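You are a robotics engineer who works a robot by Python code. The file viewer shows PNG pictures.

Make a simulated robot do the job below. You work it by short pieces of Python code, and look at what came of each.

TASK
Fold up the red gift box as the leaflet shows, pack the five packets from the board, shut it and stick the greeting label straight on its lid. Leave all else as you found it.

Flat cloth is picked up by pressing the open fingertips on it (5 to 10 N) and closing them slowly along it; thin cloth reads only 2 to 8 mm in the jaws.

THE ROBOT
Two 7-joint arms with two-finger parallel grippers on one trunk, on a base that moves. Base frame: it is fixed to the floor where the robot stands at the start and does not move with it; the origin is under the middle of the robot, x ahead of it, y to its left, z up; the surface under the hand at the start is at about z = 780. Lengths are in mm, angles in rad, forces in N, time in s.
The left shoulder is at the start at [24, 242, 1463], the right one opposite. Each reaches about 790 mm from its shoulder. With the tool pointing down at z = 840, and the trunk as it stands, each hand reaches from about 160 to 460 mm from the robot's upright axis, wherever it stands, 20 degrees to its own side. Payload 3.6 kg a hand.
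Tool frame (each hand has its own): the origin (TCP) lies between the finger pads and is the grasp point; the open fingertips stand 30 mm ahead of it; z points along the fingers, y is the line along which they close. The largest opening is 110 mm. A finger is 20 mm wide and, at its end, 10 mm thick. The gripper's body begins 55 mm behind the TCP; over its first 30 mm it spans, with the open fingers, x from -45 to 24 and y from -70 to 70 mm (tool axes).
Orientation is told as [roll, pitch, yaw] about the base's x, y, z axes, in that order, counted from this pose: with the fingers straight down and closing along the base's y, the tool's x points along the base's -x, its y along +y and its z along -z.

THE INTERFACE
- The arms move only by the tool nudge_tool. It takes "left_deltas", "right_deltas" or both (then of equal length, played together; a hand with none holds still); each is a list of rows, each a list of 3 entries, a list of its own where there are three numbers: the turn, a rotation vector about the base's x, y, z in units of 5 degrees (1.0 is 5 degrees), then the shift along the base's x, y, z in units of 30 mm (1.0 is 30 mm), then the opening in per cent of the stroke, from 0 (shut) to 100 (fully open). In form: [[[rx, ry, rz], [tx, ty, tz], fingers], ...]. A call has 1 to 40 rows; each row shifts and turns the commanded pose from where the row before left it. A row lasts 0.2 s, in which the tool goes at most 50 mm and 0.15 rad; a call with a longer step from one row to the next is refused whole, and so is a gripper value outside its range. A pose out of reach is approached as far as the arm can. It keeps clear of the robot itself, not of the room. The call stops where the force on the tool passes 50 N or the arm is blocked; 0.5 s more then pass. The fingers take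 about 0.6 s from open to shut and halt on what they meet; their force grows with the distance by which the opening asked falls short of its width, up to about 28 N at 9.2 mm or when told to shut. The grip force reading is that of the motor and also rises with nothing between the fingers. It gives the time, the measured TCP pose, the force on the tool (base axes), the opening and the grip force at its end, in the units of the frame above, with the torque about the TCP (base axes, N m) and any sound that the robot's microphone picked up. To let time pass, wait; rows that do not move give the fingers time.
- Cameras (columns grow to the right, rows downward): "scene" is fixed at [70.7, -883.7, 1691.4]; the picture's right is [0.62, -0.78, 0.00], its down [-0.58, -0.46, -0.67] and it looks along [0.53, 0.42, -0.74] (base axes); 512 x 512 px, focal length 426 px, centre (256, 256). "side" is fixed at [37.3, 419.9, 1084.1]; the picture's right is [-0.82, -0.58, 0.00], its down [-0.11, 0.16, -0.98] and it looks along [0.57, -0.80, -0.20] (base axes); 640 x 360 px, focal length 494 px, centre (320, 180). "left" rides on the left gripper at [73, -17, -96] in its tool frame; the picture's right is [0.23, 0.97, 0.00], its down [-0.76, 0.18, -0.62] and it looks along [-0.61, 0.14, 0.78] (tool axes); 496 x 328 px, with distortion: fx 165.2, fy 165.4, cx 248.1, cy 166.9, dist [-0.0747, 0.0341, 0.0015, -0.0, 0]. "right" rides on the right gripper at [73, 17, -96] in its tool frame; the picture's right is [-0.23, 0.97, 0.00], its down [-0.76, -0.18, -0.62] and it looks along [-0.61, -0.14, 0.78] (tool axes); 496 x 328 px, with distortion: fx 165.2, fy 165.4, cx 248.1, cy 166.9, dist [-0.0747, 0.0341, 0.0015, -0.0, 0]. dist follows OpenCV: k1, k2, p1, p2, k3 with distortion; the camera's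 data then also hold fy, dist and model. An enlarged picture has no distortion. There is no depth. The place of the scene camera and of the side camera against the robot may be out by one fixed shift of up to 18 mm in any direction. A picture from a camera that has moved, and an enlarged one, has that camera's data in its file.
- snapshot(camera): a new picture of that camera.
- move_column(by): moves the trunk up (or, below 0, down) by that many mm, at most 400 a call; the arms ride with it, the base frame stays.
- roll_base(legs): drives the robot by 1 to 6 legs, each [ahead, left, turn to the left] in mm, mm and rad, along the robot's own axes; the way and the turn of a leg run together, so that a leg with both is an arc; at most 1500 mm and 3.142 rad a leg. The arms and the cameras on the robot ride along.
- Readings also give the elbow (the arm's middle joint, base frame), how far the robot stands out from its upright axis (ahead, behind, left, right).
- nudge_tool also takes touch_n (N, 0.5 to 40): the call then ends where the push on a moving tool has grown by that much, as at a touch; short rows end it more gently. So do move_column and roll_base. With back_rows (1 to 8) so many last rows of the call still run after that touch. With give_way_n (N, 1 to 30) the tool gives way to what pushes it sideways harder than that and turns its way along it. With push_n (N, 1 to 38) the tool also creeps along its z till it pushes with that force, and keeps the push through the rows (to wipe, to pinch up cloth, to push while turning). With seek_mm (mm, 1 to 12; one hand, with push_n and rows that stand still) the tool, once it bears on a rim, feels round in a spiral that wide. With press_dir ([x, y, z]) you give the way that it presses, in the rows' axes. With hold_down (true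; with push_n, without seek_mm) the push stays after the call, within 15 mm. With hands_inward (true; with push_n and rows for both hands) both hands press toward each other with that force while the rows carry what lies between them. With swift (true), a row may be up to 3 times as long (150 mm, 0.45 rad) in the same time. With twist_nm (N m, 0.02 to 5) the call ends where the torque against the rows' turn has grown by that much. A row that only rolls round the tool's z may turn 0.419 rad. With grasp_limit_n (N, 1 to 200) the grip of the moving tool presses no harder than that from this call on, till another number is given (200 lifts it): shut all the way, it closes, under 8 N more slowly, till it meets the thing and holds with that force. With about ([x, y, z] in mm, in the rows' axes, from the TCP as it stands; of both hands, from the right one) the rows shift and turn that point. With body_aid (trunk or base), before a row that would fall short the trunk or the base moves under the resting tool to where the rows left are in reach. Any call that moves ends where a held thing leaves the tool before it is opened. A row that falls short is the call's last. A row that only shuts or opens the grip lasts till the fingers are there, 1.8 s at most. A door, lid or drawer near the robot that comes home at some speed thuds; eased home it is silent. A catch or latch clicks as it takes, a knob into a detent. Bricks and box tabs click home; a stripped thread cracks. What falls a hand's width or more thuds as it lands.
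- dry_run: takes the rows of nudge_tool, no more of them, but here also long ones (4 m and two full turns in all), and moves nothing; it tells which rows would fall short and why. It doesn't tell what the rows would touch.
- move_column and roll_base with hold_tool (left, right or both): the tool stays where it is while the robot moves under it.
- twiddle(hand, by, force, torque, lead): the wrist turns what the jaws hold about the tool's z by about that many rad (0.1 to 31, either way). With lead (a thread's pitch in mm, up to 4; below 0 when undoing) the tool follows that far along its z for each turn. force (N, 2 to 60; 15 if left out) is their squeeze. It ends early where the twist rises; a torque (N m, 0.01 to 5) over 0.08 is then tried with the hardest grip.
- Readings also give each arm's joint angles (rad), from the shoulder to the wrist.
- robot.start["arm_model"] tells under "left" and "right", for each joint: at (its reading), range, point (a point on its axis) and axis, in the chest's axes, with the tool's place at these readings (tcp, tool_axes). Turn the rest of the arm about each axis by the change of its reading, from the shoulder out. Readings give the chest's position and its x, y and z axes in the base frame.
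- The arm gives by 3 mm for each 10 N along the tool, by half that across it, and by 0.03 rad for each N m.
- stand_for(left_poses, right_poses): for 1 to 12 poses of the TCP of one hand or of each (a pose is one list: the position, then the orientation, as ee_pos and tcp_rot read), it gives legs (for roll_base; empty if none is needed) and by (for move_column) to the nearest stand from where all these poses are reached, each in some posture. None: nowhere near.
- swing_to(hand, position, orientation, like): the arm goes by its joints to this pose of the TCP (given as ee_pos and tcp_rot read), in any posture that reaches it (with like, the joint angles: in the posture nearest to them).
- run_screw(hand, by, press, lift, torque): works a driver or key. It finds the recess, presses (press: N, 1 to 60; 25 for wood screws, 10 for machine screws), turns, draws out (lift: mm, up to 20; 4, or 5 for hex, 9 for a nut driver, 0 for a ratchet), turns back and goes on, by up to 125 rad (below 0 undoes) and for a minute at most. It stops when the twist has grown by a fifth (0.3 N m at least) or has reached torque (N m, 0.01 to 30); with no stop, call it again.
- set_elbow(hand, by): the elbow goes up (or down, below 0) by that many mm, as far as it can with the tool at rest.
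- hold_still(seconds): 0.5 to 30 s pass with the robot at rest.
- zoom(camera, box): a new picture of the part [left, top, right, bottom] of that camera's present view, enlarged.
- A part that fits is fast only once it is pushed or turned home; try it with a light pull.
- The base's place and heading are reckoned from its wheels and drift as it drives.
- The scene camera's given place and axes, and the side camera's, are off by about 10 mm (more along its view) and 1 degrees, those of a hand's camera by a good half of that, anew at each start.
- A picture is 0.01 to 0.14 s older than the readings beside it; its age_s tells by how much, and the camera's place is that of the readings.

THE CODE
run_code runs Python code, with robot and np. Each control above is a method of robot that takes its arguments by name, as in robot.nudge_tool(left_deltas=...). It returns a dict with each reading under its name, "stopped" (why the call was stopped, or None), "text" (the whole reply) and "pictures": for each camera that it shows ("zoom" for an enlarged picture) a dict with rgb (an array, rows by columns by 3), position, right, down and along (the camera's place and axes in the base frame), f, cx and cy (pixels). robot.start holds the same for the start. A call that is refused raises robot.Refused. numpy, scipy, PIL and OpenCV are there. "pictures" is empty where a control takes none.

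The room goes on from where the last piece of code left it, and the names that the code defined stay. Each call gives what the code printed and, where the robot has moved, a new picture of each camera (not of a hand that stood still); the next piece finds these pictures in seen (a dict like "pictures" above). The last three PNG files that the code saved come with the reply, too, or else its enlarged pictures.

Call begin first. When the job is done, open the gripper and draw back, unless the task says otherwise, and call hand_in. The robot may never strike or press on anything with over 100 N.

Request:
begin()

```text
The code runs in /workdir/runs/start0.
clock: 0.0
left_ee_pos: [406.7, 62.9, 1009.6]
left_tcp_rot: [0.0, 0.0, -0.001]
left_force: [-0.1, -0.1, 0.2]
left_moment: [0.0, -0.03, 0.02]
left_opening: 110.2
left_grip_force: 0.0
left_joint angles: [0.337, -0.131, -0.438, 1.386, 0.777, -2.157, 1.211]
left_elbow: [148.3, 188.2, 1181.9]
right_ee_pos: [360.4, -309.7, 999.9]
right_tcp_rot: [0.001, 0.0, 0.0]
right_force: [0.0, 1.3, 0.2]
right_moment: [-0.03, -0.02, -0.02]
right_opening: 110.1
right_grip_force: 0.0
right_joint angles: [0.124, -0.099, 0.312, 1.709, 2.211, 2.238, 2.012]
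right_elbow: [87.6, -218.9, 1157.3]
trunk travel left (down, up): [-576.0, 187.0]
robot x, y, heading: [-0.0, -0.9, 0.0]
stands out: [463.0, 274.0, 302.0, 379.0]
chest position: [3.6, -0.8, 1462.9]
chest axes: [[0.9999, 0.0, -0.0105], [0.0, 1.0, 0.0001], [0.0105, -0.0001, 0.9999]]
at 0 s; pictures: scene, right, left, side
```

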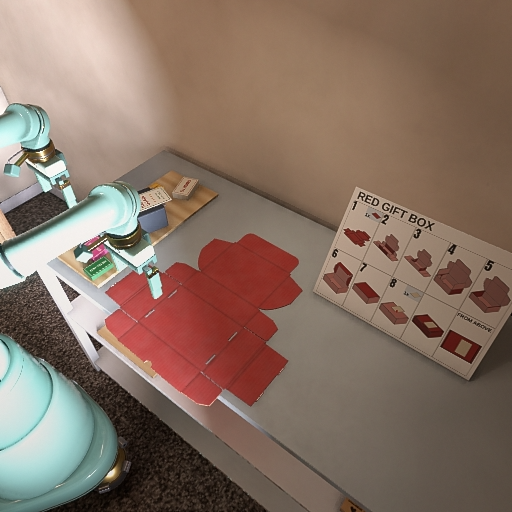

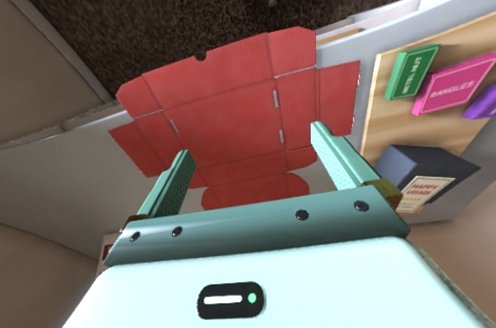

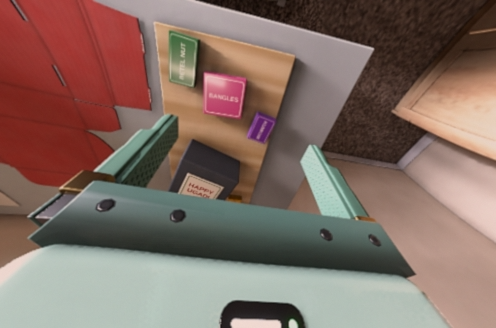

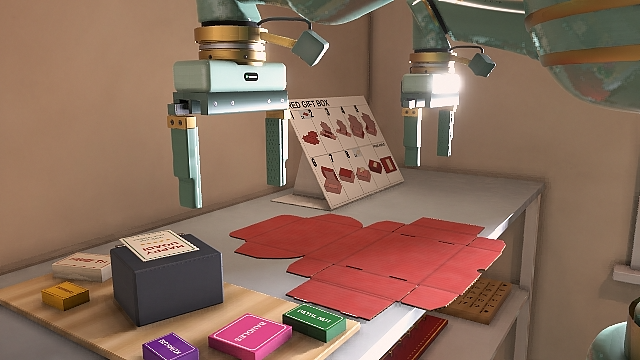

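```python
from PIL import Image
def save(p,name):
    Image.fromarray(p['rgb']).save(name)
r=robot.zoom(camera='scene',box=[305,180,512,387]); save(r['pictures']['zoom'],'z1.png'); print(r['text'], r['pictures']['zoom']['rgb'].shape)
r=robot.zoom(camera='scene',box=[320,190,420,290]); save(r['pictures']['zoom'],'z2.png')
r=robot.zoom(camera='scene',box=[412,225,512,325]); save(r['pictures']['zoom'],'z3.png')
print(robot.start.keys())
print(robot.start['arm_model'])
```

```text
2.47 times; it has an f, cx and cy of its own (512, 512, 3)
dict_keys(['stopped', 'text', 'clock', 'left_ee_pos', 'left_tcp_rot', 'left_force', 'left_moment', 'left_opening', 'left_grip_force', 'left_joint angles', 'left_elbow', 'right_ee_pos', 'right_tcp_rot', 'right_force', 'right_moment', 'right_opening', 'right_grip_force', 'right_joint angles', 'right_elbow', 'trunk travel left (down, up)', 'robot x, y, heading', 'stands out', 'chest position', 'chest axes', 'pictures', 'arm_model'])
{'left': {'at': [0.33702, -0.13073, -0.43825, 1.38614, 0.77597, -2.15793, 1.21073], 'range': [[-1.15192, 2.96706], [-0.40143, 2.56563], [-2.56563, 2.56563], [0.03491, 2.51327], [-2.86234, 2.86234], [-2.86234, 2.86234], [-3.00197, 3.00197]], 'point': [[19.5, 173.8, 0.2], [19.5, 241.8, 0.2], [50.3, 229.6, -87.3], [146.3, 188.9, -281.4], [232.6, 147.1, -294.0], [405.3, 61.4, -259.9], [405.9, 61.4, -314.9]], 'axis': [[0.0, -1.0, 0.0001], [0.9436, 0.0, 0.331], [-0.3282, 0.1304, 0.9356], [-0.4395, -0.8978, -0.029], [-0.8822, 0.4375, -0.1742], [-0.8154, -0.3051, 0.4919], [-0.0102, 0.0001, 1.0]], 'slides': [False, False, False, False, False, False, False], 'tcp': [407.3, 61.4, -449.9], 'tool_axes': [[-1.0, -0.0001, -0.0102], [-0.0001, 1.0, -0.0001], [0.0102, -0.0001, -1.0]]}, 'right': {'at': [0.12305, -0.09879, 0.31241,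 1.70938, 2.21081, 2.23699, 2.01167], 'range': [[-1.15192, 2.96706], [-0.40143, 2.56563], [-2.56563, 2.56563], [0.03491, 2.51327], [-2.86234, 2.86234], [-2.86234, 2.86234], [-3.00197, 3.00197]], 'point': [[19.5, -173.6, 0.3], [19.5, -241.6, 0.3], [31.0, -232.4, -92.2], [85.4, -219.7, -305.3], [177.7, -247.3, -313.0], [358.3, -309.3, -269.4], [358.9, -309.3, -324.4]], 'axis': [[0.0, -1.0, 0.0001], [-0.9924, 0.0, -0.1231], [0.1225, 0.0986, -0.9876], [-0.2935, -0.9469, -0.131], [0.9221, -0.3166, 0.2225], [0.7881, 0.3699, -0.492], [0.0102, 0.0004, -1.0]], 'slides': [False, False, False, False, False, False, False], 'tcp': [360.3, -309.2, -459.4], 'tool_axes': [[-1.0, -0.0001, -0.0102], [-0.0001, 1.0, 0.0004], [0.0102, 0.0004, -1.0]]}}
at 0 s; pictures: z1.png, z2.png, z3.png
```

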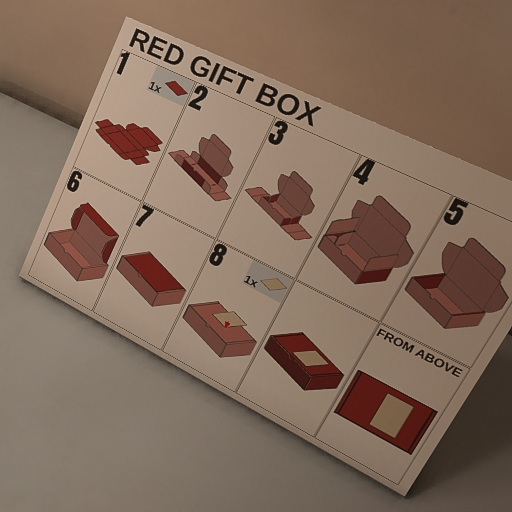

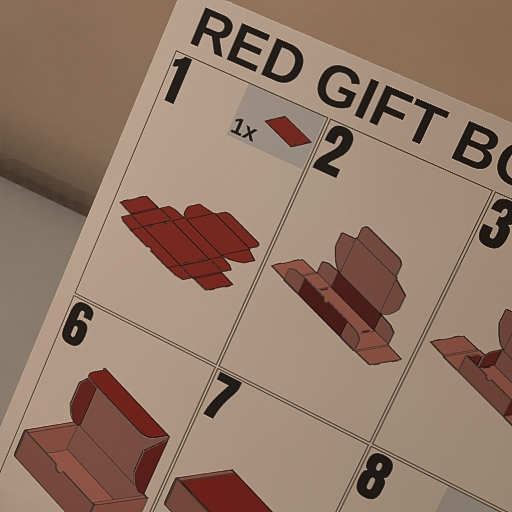

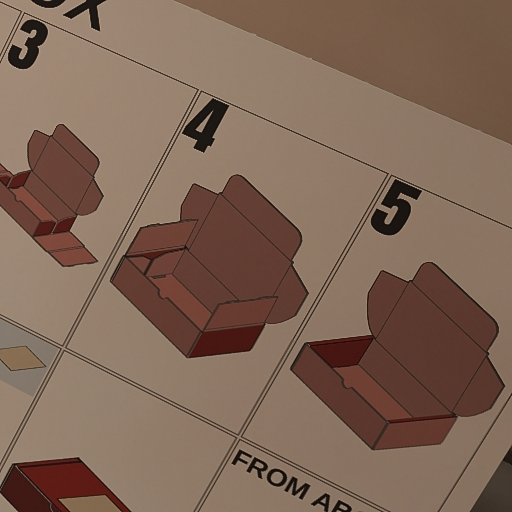

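```python
def zoom(cam,box,name=None):
    r=robot.zoom(camera=cam,box=[float(b) for b in box]); p=r['pictures']['zoom']
    if name: save(p,name)
    return p
def tile(ps,name,cols=2,gain=1.0):
    ims=[p['rgb'] if isinstance(p,dict) else p for p in ps]
    h=max(i.shape[0] for i in ims); w=max(i.shape[1] for i in ims)
    rows=(len(ims)+cols-1)//cols
    T=np.zeros((rows*h,cols*w,3),np.uint8)
    for k,i in enumerate(ims):
        T[k//cols*h:k//cols*h+i.shape[0],k%cols*w:k%cols*w+i.shape[1]]=np.clip(i.astype(float)*gain,0,255)
    Image.fromarray(T).save(name)
cs=[(386,248),(419,263),(449,278),(490,294),(337,277),(366,293),(394,313),(428,326),(460,347)]
ps=[zoom('scene',[c[0]-22,c[1]-22,c[0]+22,c[1]+22]) for c in cs]
tile(ps[:4],'z1.png',gain=1.6); tile(ps[4:8],'z2.png',gain=1.6); tile(ps[8:],'z3.png',1,gain=1.6)
```

```text
at 0 s; pictures: z1.png, z2.png, z3.png
```

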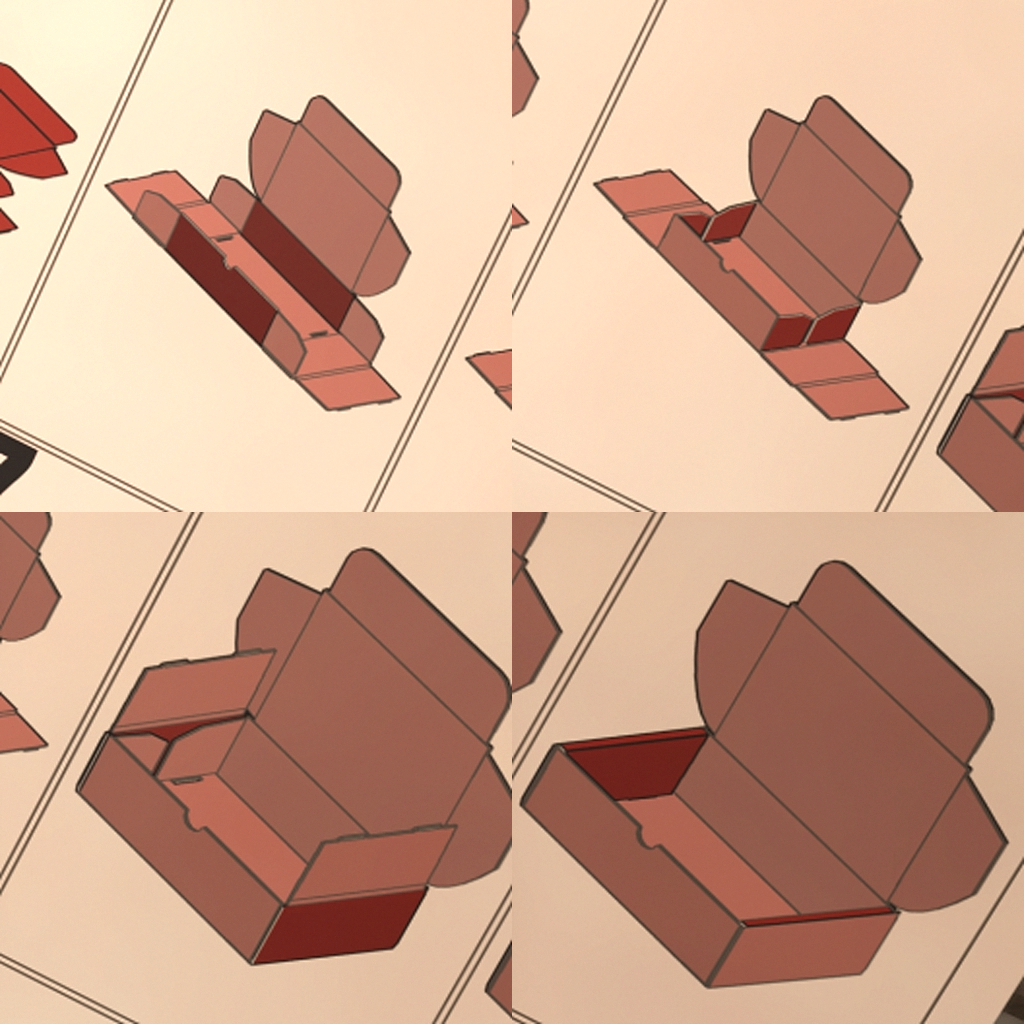

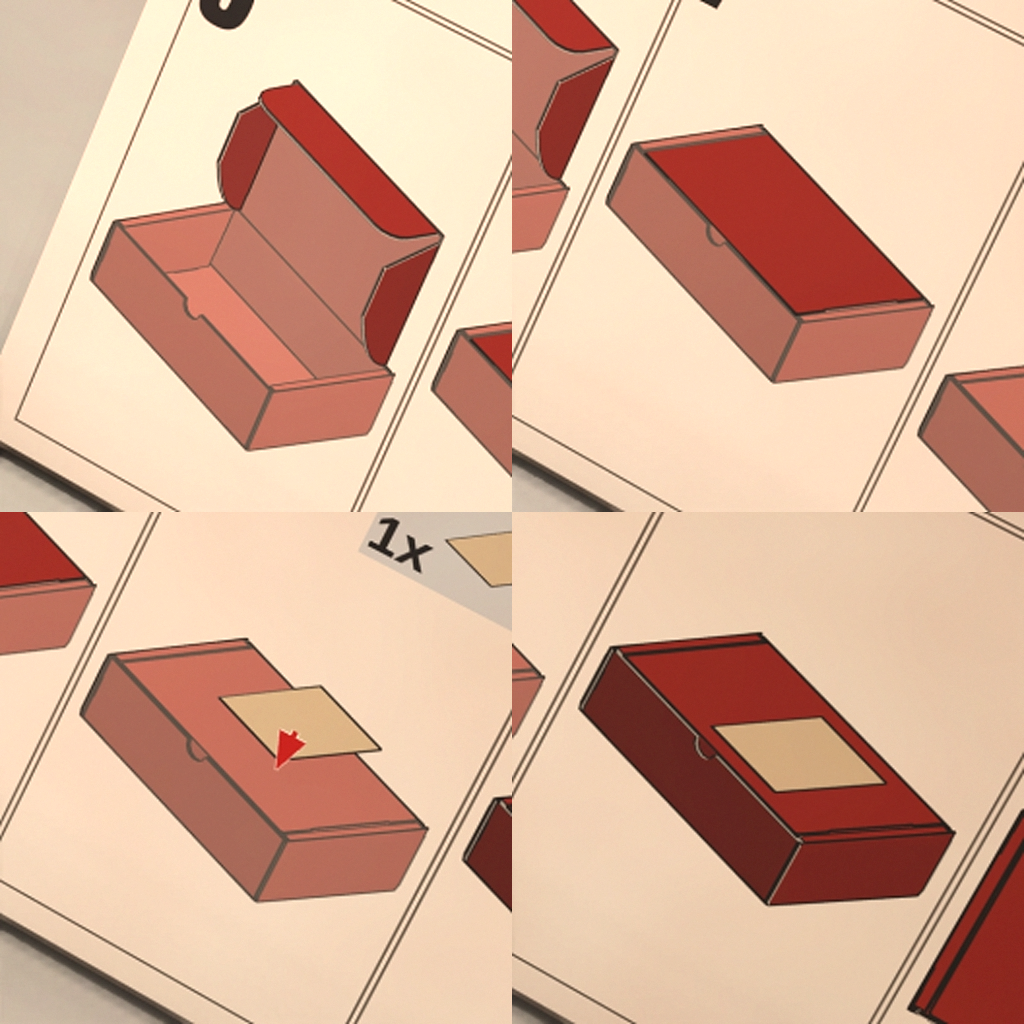

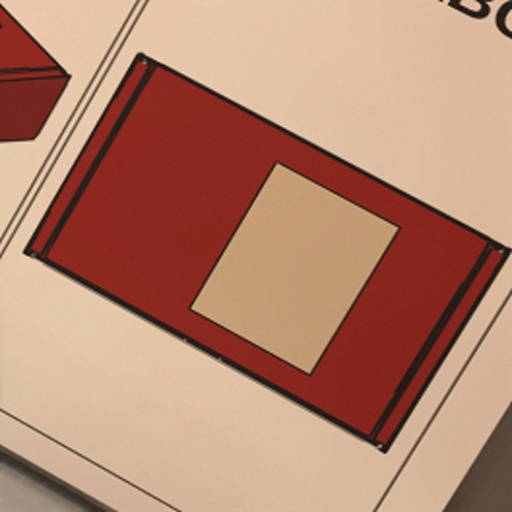

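```python
a=zoom('scene',[95,210,315,430],'z1.png')
b=zoom('scene',[50,140,230,320],'z2.png')
c=zoom('side',[0,200,360,360],'z3.png')
print(c['rgb'].shape, a.keys())
```

```text
(360, 640, 3) dict_keys(['position', 'right', 'down', 'along', 'f', 'cx', 'cy', 'age_s', 'rgb'])
at 0 s; pictures: z1.png, z2.png, z3.png
```

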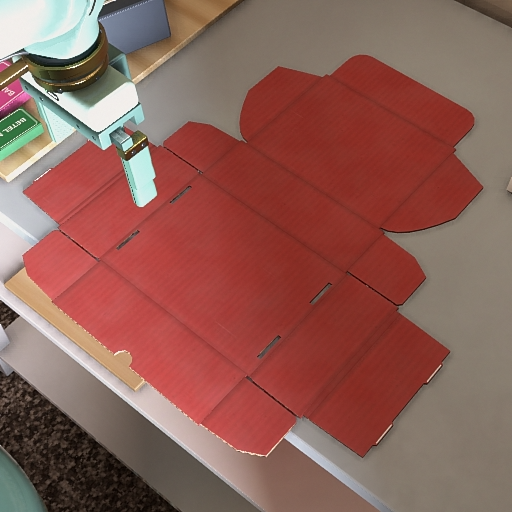

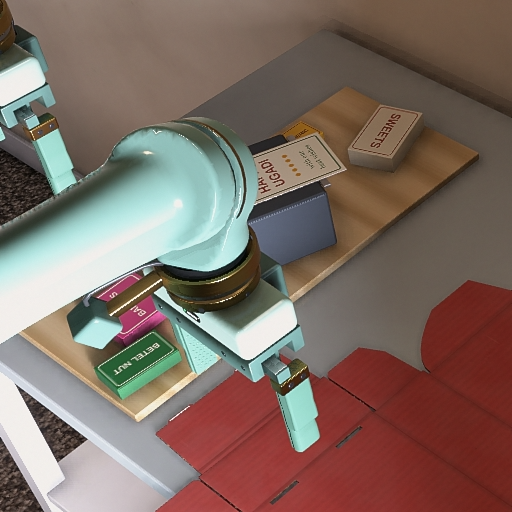

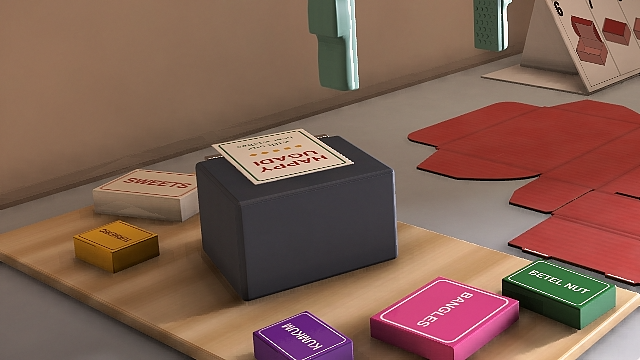

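```python
import cv2
from scipy.spatial.transform import Rotation as Rot
def proj(p,P):
    P=np.atleast_2d(np.array(P,float))-np.array(p['position'])
    x=P@np.array(p['right']);y=P@np.array(p['down']);z=P@np.array(p['along'])
    z=np.where(z<1e-3,np.nan,z)
    x=x/z;y=y/z
    d=p.get('dist')
    if d is not None:
        k1,k2,p1,p2,k3=d; r2=x*x+y*y; f=1+k1*r2+k2*r2**2+k3*r2**3
        x,y=x*f+2*p1*x*y+p2*(r2+2*x*x), y*f+p1*(r2+2*y*y)+2*p2*x*y
    return np.stack([x*p['f']+p['cx'],y*p.get('fy',p['f'])+p['cy']],1)
def ray(p,u,v):
    x=(u-p['cx'])/p['f'];y=(v-p['cy'])/p.get('fy',p['f'])
    if p.get('dist') is not None:
        x,y=cv2.undistortPointsIter(np.array([[[x,y]]],float),np.eye(3),np.array(p['dist'],float),None,None,(3,100,1e-9))[0,0]
    d=x*np.array(p['right'])+y*np.array(p['down'])+np.array(p['along'])
    return np.array(p['position'],float),d/np.linalg.norm(d)
def bp(p,u,v,z):
    o,d=ray(p,u,v); return o+d*(z-o[2])/d[2]
def tri(*obs):
    A=np.zeros((3,3));b=np.zeros(3);rs=[]
    for p,u,v in obs:
        o,d=ray(p,u,v);M=np.eye(3)-np.outer(d,d);A+=M;b+=M@o;rs.append((o,M))
    X=np.linalg.solve(A,b);return X,[round(float(np.linalg.norm(M@(X-o))),1) for o,M in rs]
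def ortho(p,z,xr,yr,s=1.5,grid=50,name=None,gain=1.0):
    # image up = +x, left=+y
    xs=np.arange(xr[1],xr[0],-1/s);ys=np.arange(yr[1],yr[0],-1/s)
    X,Y=np.meshgrid(xs,ys,indexing='ij')
    uv=proj(p,np.stack([X.ravel(),Y.ravel(),np.full(X.size,z)],1)).astype(np.float32)
    uv=np.nan_to_num(uv,nan=-10)
    im=cv2.remap(p['rgb'],uv[:,0].reshape(X.shape)-0.5*0,uv[:,1].reshape(X.shape),cv2.INTER_CUBIC)
    im=np.clip(im.astype(float)*gain,0,255).astype(np.uint8)
    if grid:
        ov=im.copy()
        for x in np.arange(np.ceil(xr[0]/grid)*grid,xr[1],grid):
            r=int(round((xr[1]-x)*s));cv2.line(ov,(0,r),(im.shape[1],r),(0,255,255),1)
        for y in np.arange(np.ceil(yr[0]/grid)*grid,yr[1],grid):
            c=int(round((yr[1]-y)*s));cv2.line(ov,(c,0),(c,im.shape[0]),(0,255,255),1)
        im=cv2.addWeighted(im,0.72,ov,0.28,0)
        for x in np.arange(np.ceil(xr[0]/grid)*grid,xr[1],grid):
            r=int(round((xr[1]-x)*s));cv2.putText(im,str(int(x)),(2,r-2),0,0.4,(255,255,0),1)
        for y in np.arange(np.ceil(yr[0]/grid)*grid,yr[1],grid):
            c=int(round((yr[1]-y)*s));cv2.putText(im,str(int(y)),(c+2,12),0,0.4,(255,255,0),1)
    if name: Image.fromarray(im).save(name)
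    return im
S0=robot.start['pictures']
ortho(a,782,(200,750),(-620,0),s=1.7,name='z1.png')
ortho(S0['scene'],782,(150,950),(-900,350),s=0.9,name='z2.png')
ortho(S0['right'],782,(200,750),(-620,0),s=1.7,name='z3.png')
print({k:v for k,v in S0['right'].items() if k!='rgb'})
```

```text
{'position': array([ 287.7, -293.7, 1094.8]), 'right': array([ 2.281e-01,  9.737e-01, -5.000e-04]), 'down': array([ 0.7613, -0.178 ,  0.6236]), 'along': array([ 0.607 , -0.1426, -0.7818]), 'f': 165.2, 'cx': 248.1, 'cy': 166.9, 'fy': 165.4, 'dist': array([-0.0747,  0.0341,  0.0015, -0.    ,  0.    ]), 'model': 'radial', 'age_s': 0.035}
at 0 s; pictures: z1.png, z2.png, z3.png
```

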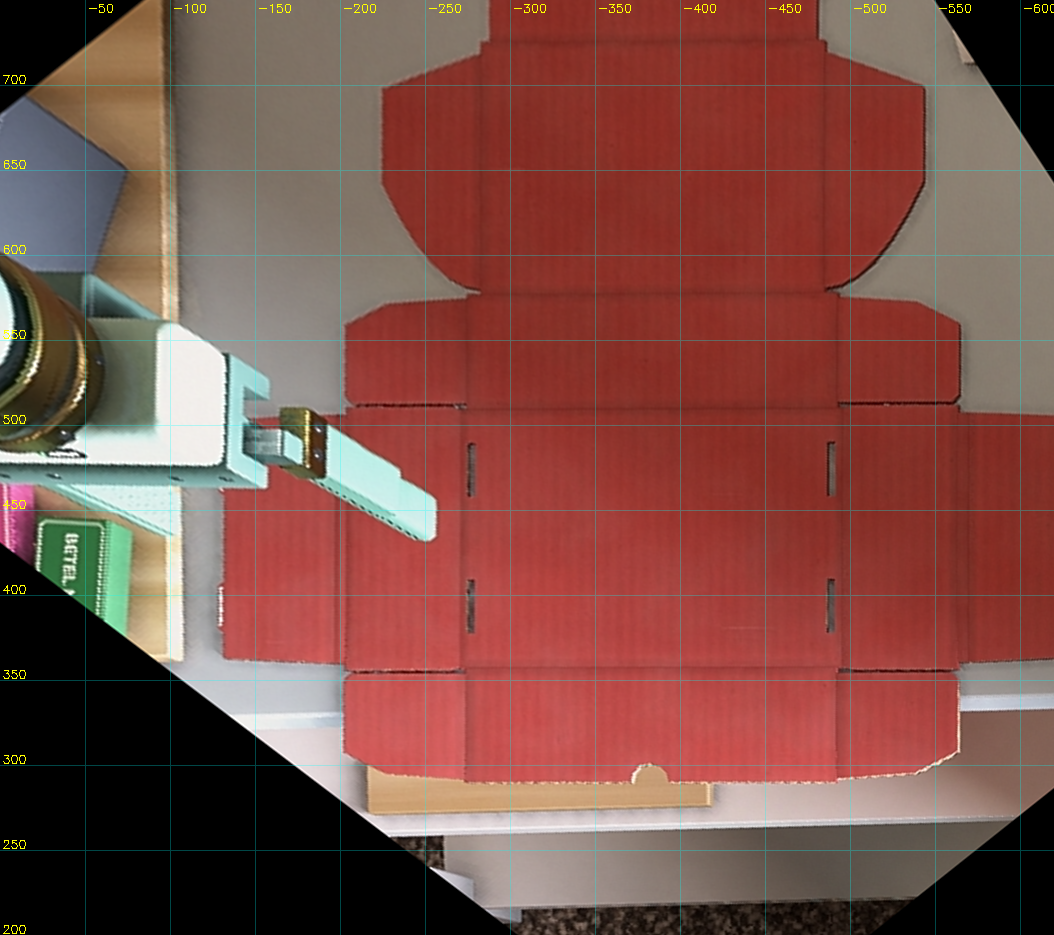

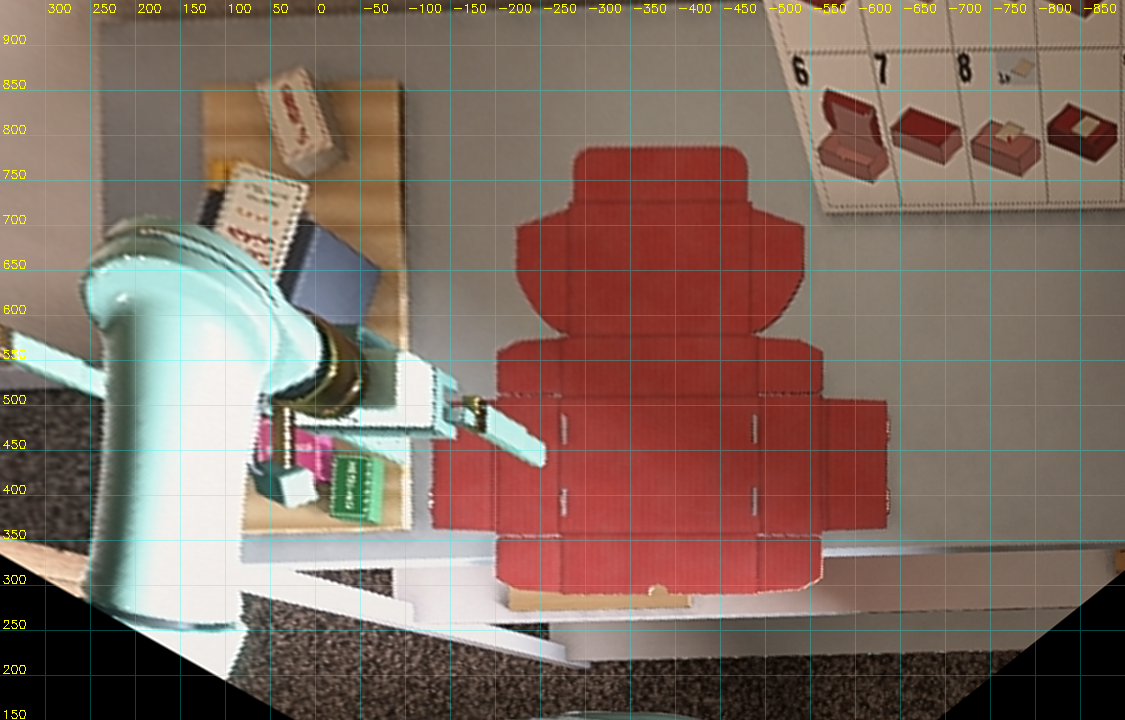

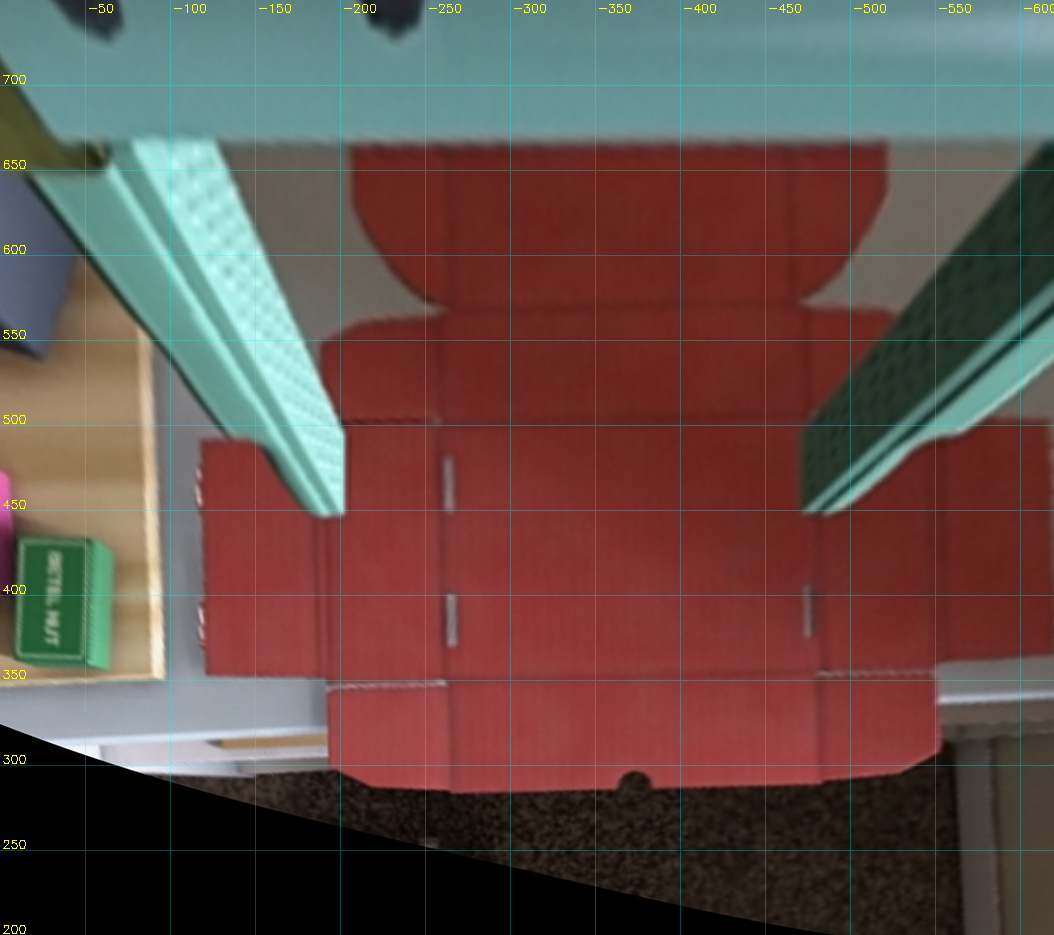

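```python
import time
s1=zoom('side',[220,200,380,290]); s2=zoom('side',[270,250,430,340]); s3=zoom('side',[370,205,530,295]); s4=zoom('side',[100,210,230,283])
tile([s1,s2,s3,s4],'z1.png')
zoom('scene',[0,300,212,512],'z2.png')
print(bp(S0['scene'],115,468,60), bp(S0['scene'],95,372,0))
```

```text
[ 120.42543013 -201.43315251   60.        ] [316.1703752  197.86446288   0.        ]
at 0 s; pictures: z1.png, z2.png
```

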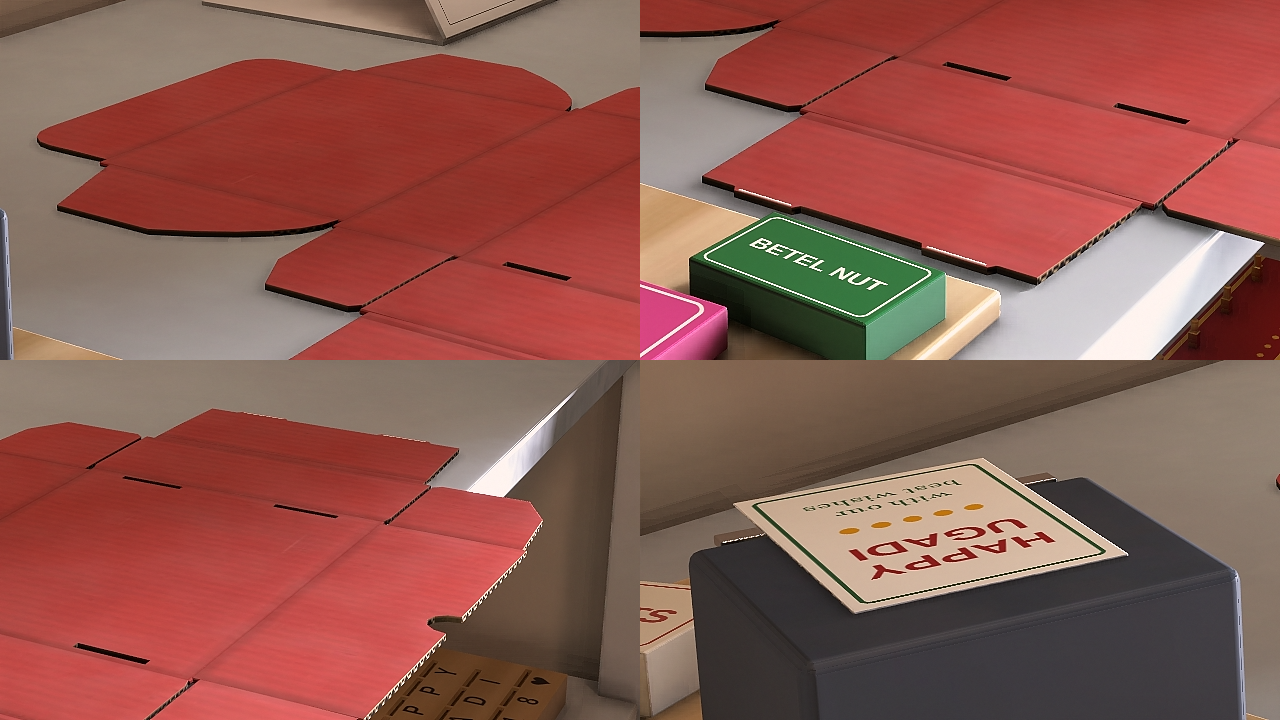

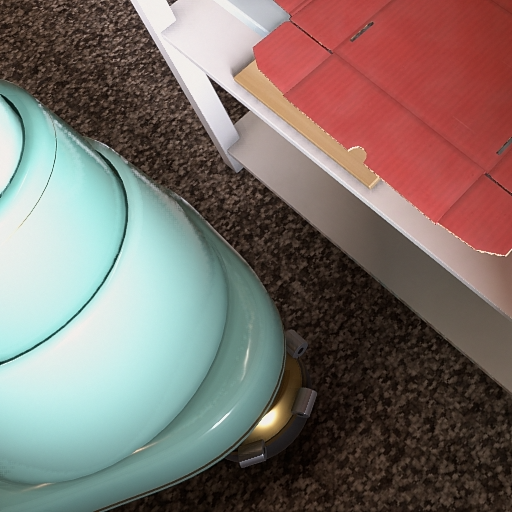

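```python
np.set_printoptions(precision=1,suppress=True,linewidth=160)
R0=np.diag([-1.,1,-1])
ST=dict(robot.start)
GR={'left':100.,'right':100.}
def upd(r):
    for k,v in r.items():
        if k not in('pictures',): ST[k]=v
    return r
def rpy2R(rpy): return Rot.from_euler('xyz',rpy).as_matrix()@R0
def R2rpy(R): return Rot.from_matrix(R@R0.T).as_euler('xyz')
def pose(h): return np.array(ST[h+'_ee_pos'],float),rpy2R(ST[h+'_tcp_rot'])
def rx(a): return Rot.from_euler('x',a,degrees=True).as_matrix()
def ry(a): return Rot.from_euler('y',a,degrees=True).as_matrix()
def rz(a): return Rot.from_euler('z',a,degrees=True).as_matrix()
def rot(ax,a): ax=np.array(ax,float); return Rot.from_rotvec(ax/np.linalg.norm(ax)*np.radians(a)).as_matrix()
def V(*a): return np.array(a,float)
def tip(h): p,R=pose(h); return p+30*R[:,2]
def show(hs=('left','right')):
    if isinstance(hs,str): hs=[hs]
    for h in hs:
        print(h[0].upper(),'tcp',np.array(ST[h+'_ee_pos']),'tip',tip(h),'rpy',np.degrees(ST[h+'_tcp_rot']),'F',np.array(ST[h+'_force']),'M',ST[h+'_moment'],'op',ST[h+'_opening'],'g',ST[h+'_grip_force'])
    if ST.get('stopped'): print('STOPPED:',ST['stopped'])
    for l in ST['text'].split('\n'):
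        if any(w in l.lower() for w in('sound','click','heard','thud','short','micro')): print('>>',l)
def rows_for(start,wps,g,mm=30.,deg=6.):
    # wps: list of (p,R) or (p,R,grip)
    p0,Ra=start;rows=[]
    for w in wps:
        p1=np.array(w[0],float);Rb=w[1] if w[1] is not None else Ra
        if len(w)>2 and w[2] is not None: g=w[2]
        rv=Rot.from_matrix(Rb@Ra.T).as_rotvec();d=p1-p0
        n=max(1,int(np.ceil(max(np.linalg.norm(d)/mm,np.degrees(np.linalg.norm(rv))/deg)-1e-6)))
        for i in range(n): rows.append([list(map(float,np.degrees(rv)/5/n)),list(map(float,d/30/n)),float(g)])
        p0,Ra=p1,Rb
    return rows,g
def run_rows(h,rows,**kw):
    r=None
    for i in range(0,len(rows),40):
        r=upd(robot.nudge_tool(**{h+'_deltas':rows[i:i+40]},**kw))
        if r['stopped']: break
    return r
def path(h,wps,mm=30.,deg=6.,still=0,v=True,**kw):
    rows,g=rows_for(pose(h),wps,GR[h],mm,deg);GR[h]=g
    rows+= [[[0,0,0],[0,0,0],float(g)]]*still
    r=run_rows(h,rows,**kw)
    if v: show(h)
    return r
def go(h,p,R=None,g=None,**kw): return path(h,[(p,R,g)],**kw)
def gotip(h,t,R=None,g=None,**kw):
    if R is None: R=pose(h)[1]
    return go(h,np.array(t,float)-30*R[:,2],R,g,**kw)
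def rel(h,d,**kw): return go(h,pose(h)[0]+np.array(d,float),None,**kw)
def grip(h,mm_,n=3,v=True,**kw):
    GR[h]=float(np.clip(mm_/1.1,0,100)); r=upd(robot.nudge_tool(**{h+'_deltas':[[[0,0,0],[0,0,0],GR[h]]]*n},**kw))
    if v: show(h)
    return r
def dry(h,wps,start=None):
    rows,g=rows_for(pose(h),wps,GR[h],1e9,170)
    r=robot.dry_run(**{h+'_deltas':rows}); return r['text']
def snap(c): return robot.snapshot(camera=c)['pictures'][c]
r=upd(robot.roll_base(legs=[[0,-365,0]])); print(r['text'])
```

```text
clock: 2.8
left_ee_pos: [408.6, -300.6, 1008.8]
left_tcp_rot: [0.002, 0.002, -0.002]
left_force: [0.0, -0.6, 0.2]
left_moment: [0.02, 0.01, 0.0]
left_opening: 110.2
left_grip_force: 0.0
left_joint angles: [0.339, -0.131, -0.44, 1.382, 0.775, -2.155, 1.21]
left_elbow: [149.7, -170.0, 1180.1]
right_ee_pos: [360.5, -669.4, 999.5]
right_tcp_rot: [0.004, 0.001, 0.0]
right_force: [-0.3, 0.4, 0.7]
right_moment: [0.04, 0.01, 0.03]
right_opening: 110.1
right_grip_force: 0.2
right_joint angles: [0.124, -0.098, 0.312, 1.709, 2.211, 2.239, 2.011]
right_elbow: [87.6, -577.1, 1154.2]
trunk travel left (down, up): [-576.0, 187.0]
robot x, y, heading: [-0.8, -359.8, -0.0]
stands out: [463.0, 274.0, 299.0, 381.0]
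chest position: [5.5, -361.5, 1462.9]
chest axes: [[0.9999, -0.0014, -0.0105], [0.0014, 1.0, 0.0017], [0.0105, -0.0018, 0.9999]]
at 3 s; pictures: scene, right, left, side
```

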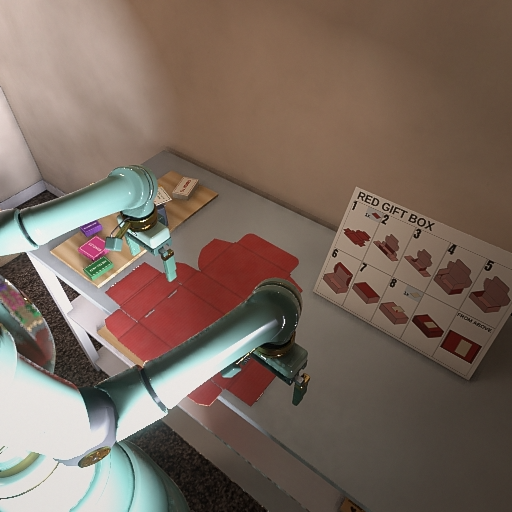

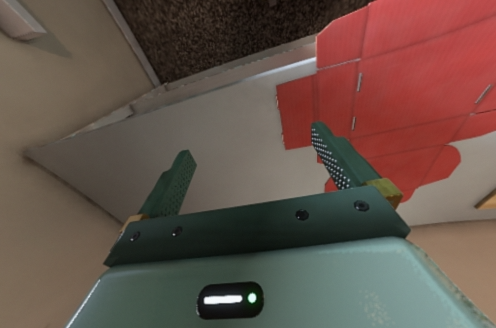

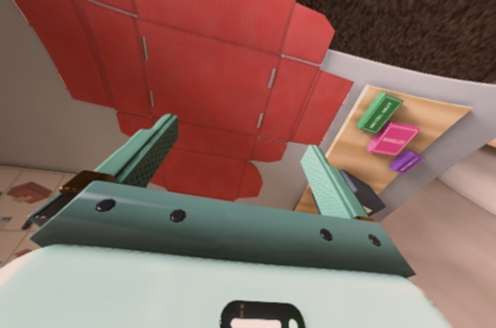

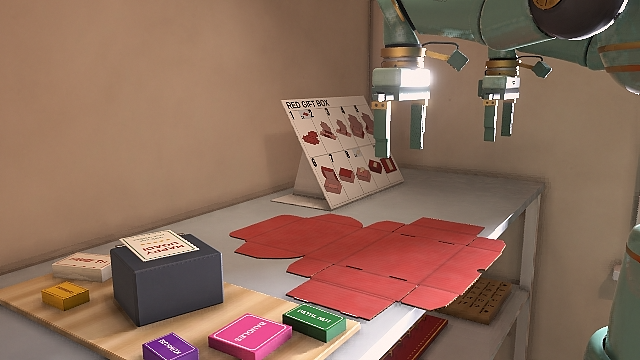

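```python
from scipy.optimize import least_squares
AM=robot.start['arm_model']
def fk(h,q,chest=None,all_=False):
    m=AM[h];R=np.eye(3);t=np.zeros(3);pts=[];axs=[]
    for i in range(7):
        p=np.array(m['point'][i]);a=np.array(m['axis'][i]);a=a/np.linalg.norm(a)
        pts.append(R@p+t);axs.append(R@a)
        th=q[i]-m['at'][i];K=np.array([[0,-a[2],a[1]],[a[2],0,-a[0]],[-a[1],a[0],0]]);Ri=np.eye(3)+np.sin(th)*K+(1-np.cos(th))*K@K
        t=R@(p-Ri@p)+t;R=R@Ri
    P=R@np.array(m['tcp'])+t;Rt=R@np.array(m['tool_axes']).T
    cp,cR=chest if chest is not None else (np.array(ST['chest position']),np.array(ST['chest axes']).T)
    if all_: return cR@P+cp,cR@Rt,np.array([cR@p+cp for p in pts]),np.array([cR@a for a in axs])
    return cR@P+cp,cR@Rt
for h in('left','right'):
    P,R,pts,axs=fk(h,ST[h+'_joint angles'],all_=True);print(P,ST[h+'_ee_pos'],np.degrees(R2rpy(R)));print(pts)
    print(np.linalg.norm(pts[3]-pts[1]),np.linalg.norm(pts[5]-pts[3]),np.linalg.norm(P-pts[5]))
    print([round(np.degrees(np.arccos(axs[i]@axs[i+1]))) for i in range(6)])
def ik(h,P,R,q0=None,chest=None,it=60):
    q=np.array(q0 if q0 is not None else ST[h+'_joint angles'],float);rg=np.array(AM[h]['range'])
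    for k in range(it):
        p,Rc,pts,axs=fk(h,q,chest,True)
        e=np.r_[(P-p)/200,Rot.from_matrix(R@Rc.T).as_rotvec()]
        if np.linalg.norm(e)<1e-3: break
        J=np.vstack([np.cross(axs,p-pts).T/200,axs.T])
        W=np.ones(7)
        for _ in range(3):
            Jw=J*W;dq=W*(Jw.T@np.linalg.solve(Jw@Jw.T+1e-3*np.eye(6),e))
            bad=((q<=rg[:,0]+1e-3)&(dq<0))|((q>=rg[:,1]-1e-3)&(dq>0))
            if not bad.any(): break
            W[bad]=0
        dq*=min(1,0.4/max(1e-9,np.abs(dq).max()));q=np.clip(q+dq,rg[:,0],rg[:,1])
    return q,np.linalg.norm(e)
print(dry('left',[(V(500,-300,850),R0)]))
print(dry('left',[(V(290,-330,785),ry(-90)@R0)]))
```

```text
[ 408.4 -300.3 1008.5] [408.6, -300.6, 1008.8] [ 0.1  0.  -0.1]
[[  25.2 -187.7 1463.2]
 [  25.3 -119.7 1463.3]
 [  55.4 -131.8 1375.5]
 [ 149.6 -172.4 1180.6]
 [ 235.6 -214.4 1166.8]
 [ 408.5 -300.8 1198.5]
 [ 408.5 -300.7 1143.5]]
313.312083738433 289.4742453336946 190.0023128205407
[90, 90, 90, 90, 60, 60]
[ 360.8 -670.3  999.5] [360.5, -669.4, 999.5] [ 0.2  0.  -0.1]
[[  24.8 -535.1 1462.7]
 [  24.7 -603.1 1462.6]
 [  35.3 -593.9 1370. ]
 [  87.7 -581.  1156.4]
 [ 179.9 -608.7 1147.8]
 [ 360.8 -670.9 1189.5]
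 [ 360.8 -670.8 1134.5]]
313.37884298825287 289.4585444590746 190.0023544142025
[90, 90, 90, 90, 60, 60]
left hand would fall short: row 1 (row 1: the arm is stretched; short by 65.0 mm and 0.0 rad; the last pose is in reach with the trunk moved by -200.0 mm; with body_aid the robot looks for a place from which the rows are in reach)
left hand would fall short: row 1 (row 1: the arm would meet the robot's body; short by 74.0 mm and 0.471 rad; the last pose is in reach with the trunk moved by -250.0 mm; with body_aid the robot looks for a place from which the rows are in reach)
at 3 s; pictures: scene, side
```

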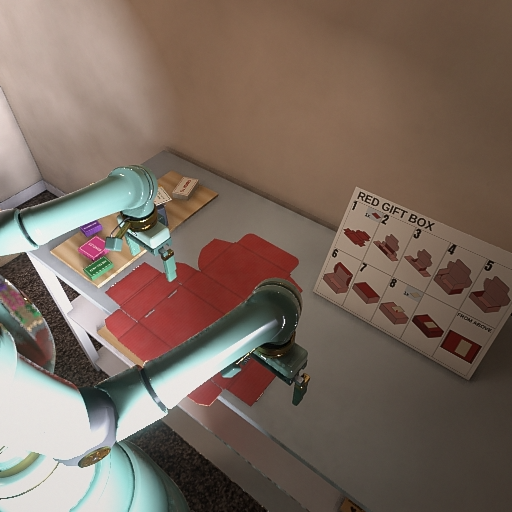

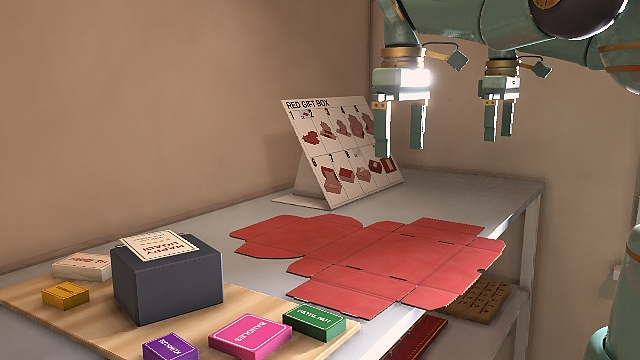

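```python
r=upd(robot.move_column(by=-200,hold_tool='both')); print(r['text'])
```

```text
clock: 3.5
left_ee_pos: [408.4, -298.5, 1008.9]
left_tcp_rot: [0.0, 0.0, -0.002]
left_force: [0.2, 0.4, 1.3]
left_moment: [-0.01, -0.03, 0.02]
left_opening: 110.2
left_grip_force: 0.1
left_joint angles: [0.337, -0.136, -0.431, 1.398, 0.782, -2.178, 1.218]
left_elbow: [148.4, -172.4, 1173.8]
left hand out of reach, approached as far as the arm can: row 1
right_ee_pos: [360.9, -669.0, 999.5]
right_tcp_rot: [0.001, 0.002, 0.0]
right_force: [-0.1, -0.1, 0.4]
right_moment: [-0.02, 0.03, -0.02]
right_opening: 110.1
right_grip_force: 0.1
right_joint angles: [0.122, -0.093, 0.305, 1.723, 2.199, 2.264, 2.0]
right_elbow: [86.2, -580.1, 1150.3]
trunk travel left (down, up): [-572.0, 191.0]
robot x, y, heading: [-0.7, -359.3, -0.0]
stands out: [463.0, 274.0, 302.0, 379.0]
chest position: [5.9, -359.2, 1459.7]
chest axes: [[0.9999, -0.0014, -0.0112], [0.0014, 1.0, -0.0002], [0.0112, 0.0002, 0.9999]]
at 4 s; pictures: scene, side
```

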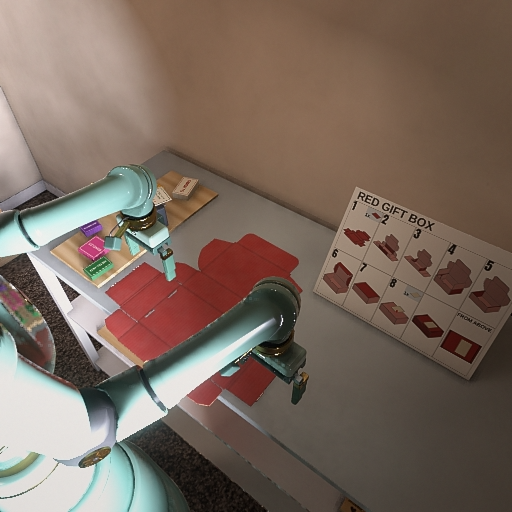

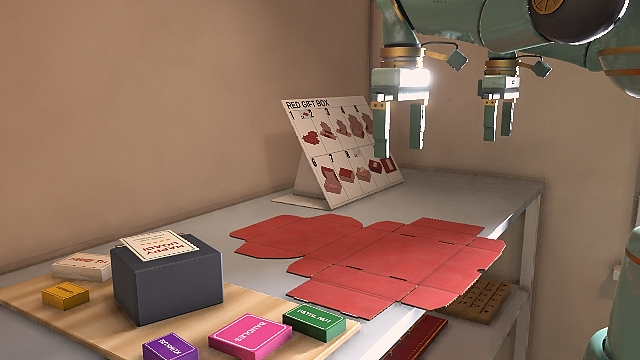

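```python
r=upd(robot.move_column(by=-100)); print(r['text'])
print(dry('left',[(V(500,-300,850),R0)]))
print(dry('left',[(V(400,-300,815),R0)]))
print(dry('left',[(V(400,-300,1000),R0)]))
print(dry('right',[(V(500,-450,815),R0)]))
```

```text
clock: 5.3
left_ee_pos: [408.2, -299.8, 908.2]
left_tcp_rot: [0.0, 0.0, -0.002]
left_force: [-0.3, -0.1, 0.1]
left_moment: [0.0, 0.0, 0.0]
left_opening: 110.2
left_grip_force: 0.0
left_joint angles: [0.347, -0.105, -0.475, 1.443, 0.833, -2.204, 1.272]
left_elbow: [155.5, -164.2, 1073.3]
right_ee_pos: [361.0, -669.9, 899.6]
right_tcp_rot: [0.001, 0.002, -0.001]
right_force: [0.1, 0.3, 0.5]
right_moment: [0.04, 0.01, -0.02]
right_opening: 110.1
right_grip_force: 0.1
right_joint angles: [0.12, -0.091, 0.302, 1.761, 2.197, 2.281, 1.99]
right_elbow: [90.1, -580.6, 1050.7]
trunk travel left (down, up): [-472.0, 291.0]
robot x, y, heading: [-0.8, -359.3, -0.0]
stands out: [461.0, 274.0, 300.0, 380.0]
chest position: [14.5, -358.0, 1358.6]
chest axes: [[0.9993, -0.0014, -0.0376], [0.0014, 1.0, 0.0001], [0.0376, -0.0002, 0.9993]]
every row is in reach
every row is in reach
every row is in reach
every row is in reach
at 5 s; pictures: scene, right, left, side
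```

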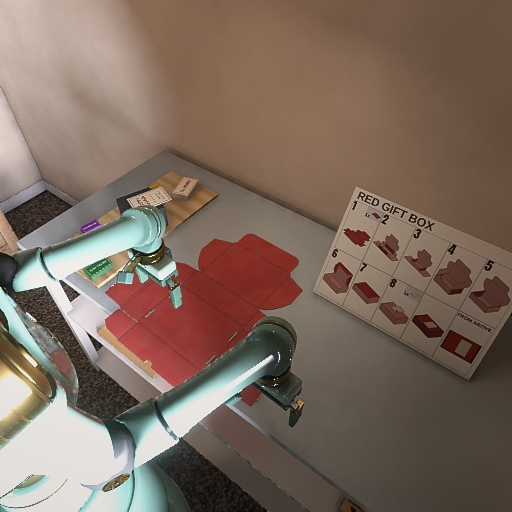

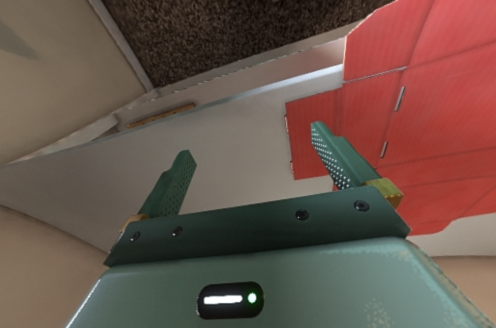

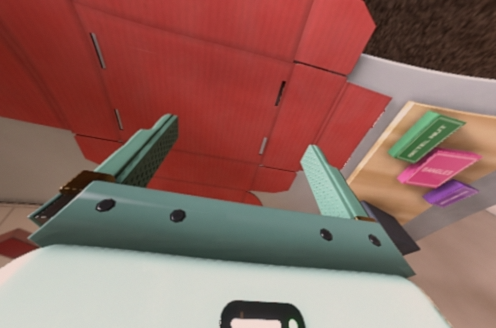

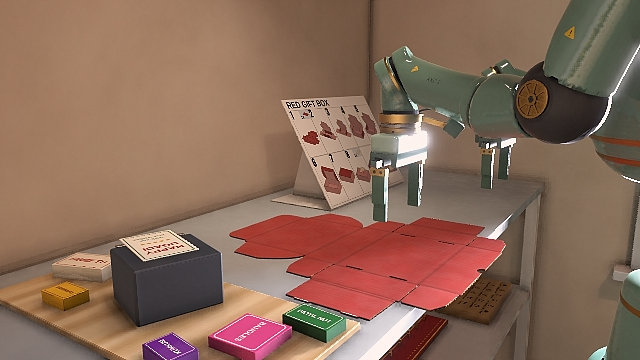

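```python
CAL=[]
def rec(h):
    p=snap(h); P,R=pose(h); CAL.append(dict(h=h,p=p,P=P,R=R)); return p
rec('left');rec('right')
for P,R in [(V(440,-330,900),R0),(V(440,-300,900),rz(-40)@R0),(V(470,-340,880),rz(-80)@R0),(V(450,-370,930),ry(15)@R0),(V(430,-340,860),rz(20)@R0)]:
    go('left',P,R,v=False,still=2); rec('left')
go('left',V(430,-310,830),R0,0,still=3)
r=gotip('left',V(430,-310,770),touch_n=2,mm=3); print(r['text'])
tile([c['p'] for c in CAL],'z1.png',3)
```

```text
L tcp [ 431.1 -308.1  828.4] tip [ 430.9 -308.   798.4] rpy [0.1 0.3 0.1] F [1.6 0.5 0.4] M [0.03, -0.01, 0.01] op 0.2 g 20.7
L tcp [ 429.8 -312.4  813.7] tip [ 429.6 -312.3  783.7] rpy [0.1 0.3 0.1] F [-0.4 -0.3  1.5] M [-0.01, 0.01, 0.0] op 0.2 g 20.8
STOPPED: stopped in row 7 (left hand): the force on the tool changed by as much as was asked; the commanded pose now lies on the row's line, as far along as the tool got
clock: 19.2
left_ee_pos: [429.8, -312.4, 813.7]
left_tcp_rot: [0.002, 0.005, 0.001]
left_force: [-0.4, -0.3, 1.5]
left_moment: [-0.01, 0.01, 0.0]
left_opening: 0.2
left_grip_force: 20.8
left_joint angles: [0.536, -0.075, -0.716, 0.901, 0.754, -1.606, 1.093]
left_elbow: [202.4, -160.5, 1094.9]
right_ee_pos: [360.6, -668.6, 899.1]
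right_tcp_rot: [0.001, 0.002, -0.001]
right_force: [0.4, -1.3, 0.3]
right_moment: [0.03, 0.03, 0.01]
right_opening: 110.1
right_grip_force: 0.0
right_joint angles: [0.12, -0.093, 0.304, 1.759, 2.199, 2.279, 1.99]
right_elbow: [90.1, -580.6, 1050.7]
left joints allow a turn about the tool's z of: [4.189, -1.222]
trunk travel left (down, up): [-472.0, 291.0]
robot x, y, heading: [-0.7, -359.3, -0.0]
stands out: [488.0, 274.0, 302.0, 380.0]
chest position: [15.4, -360.4, 1358.2]
chest axes: [[0.9993, -0.0015, -0.0378], [0.0015, 1.0, 0.0001], [0.0378, -0.0002, 0.9993]]
stopped in row 7 (left hand): the force on the tool changed by as much as was asked; the commanded pose now lies on the row's line, as far along as the tool got
at 19 s; pictures: scene, left, side, z1.png
```

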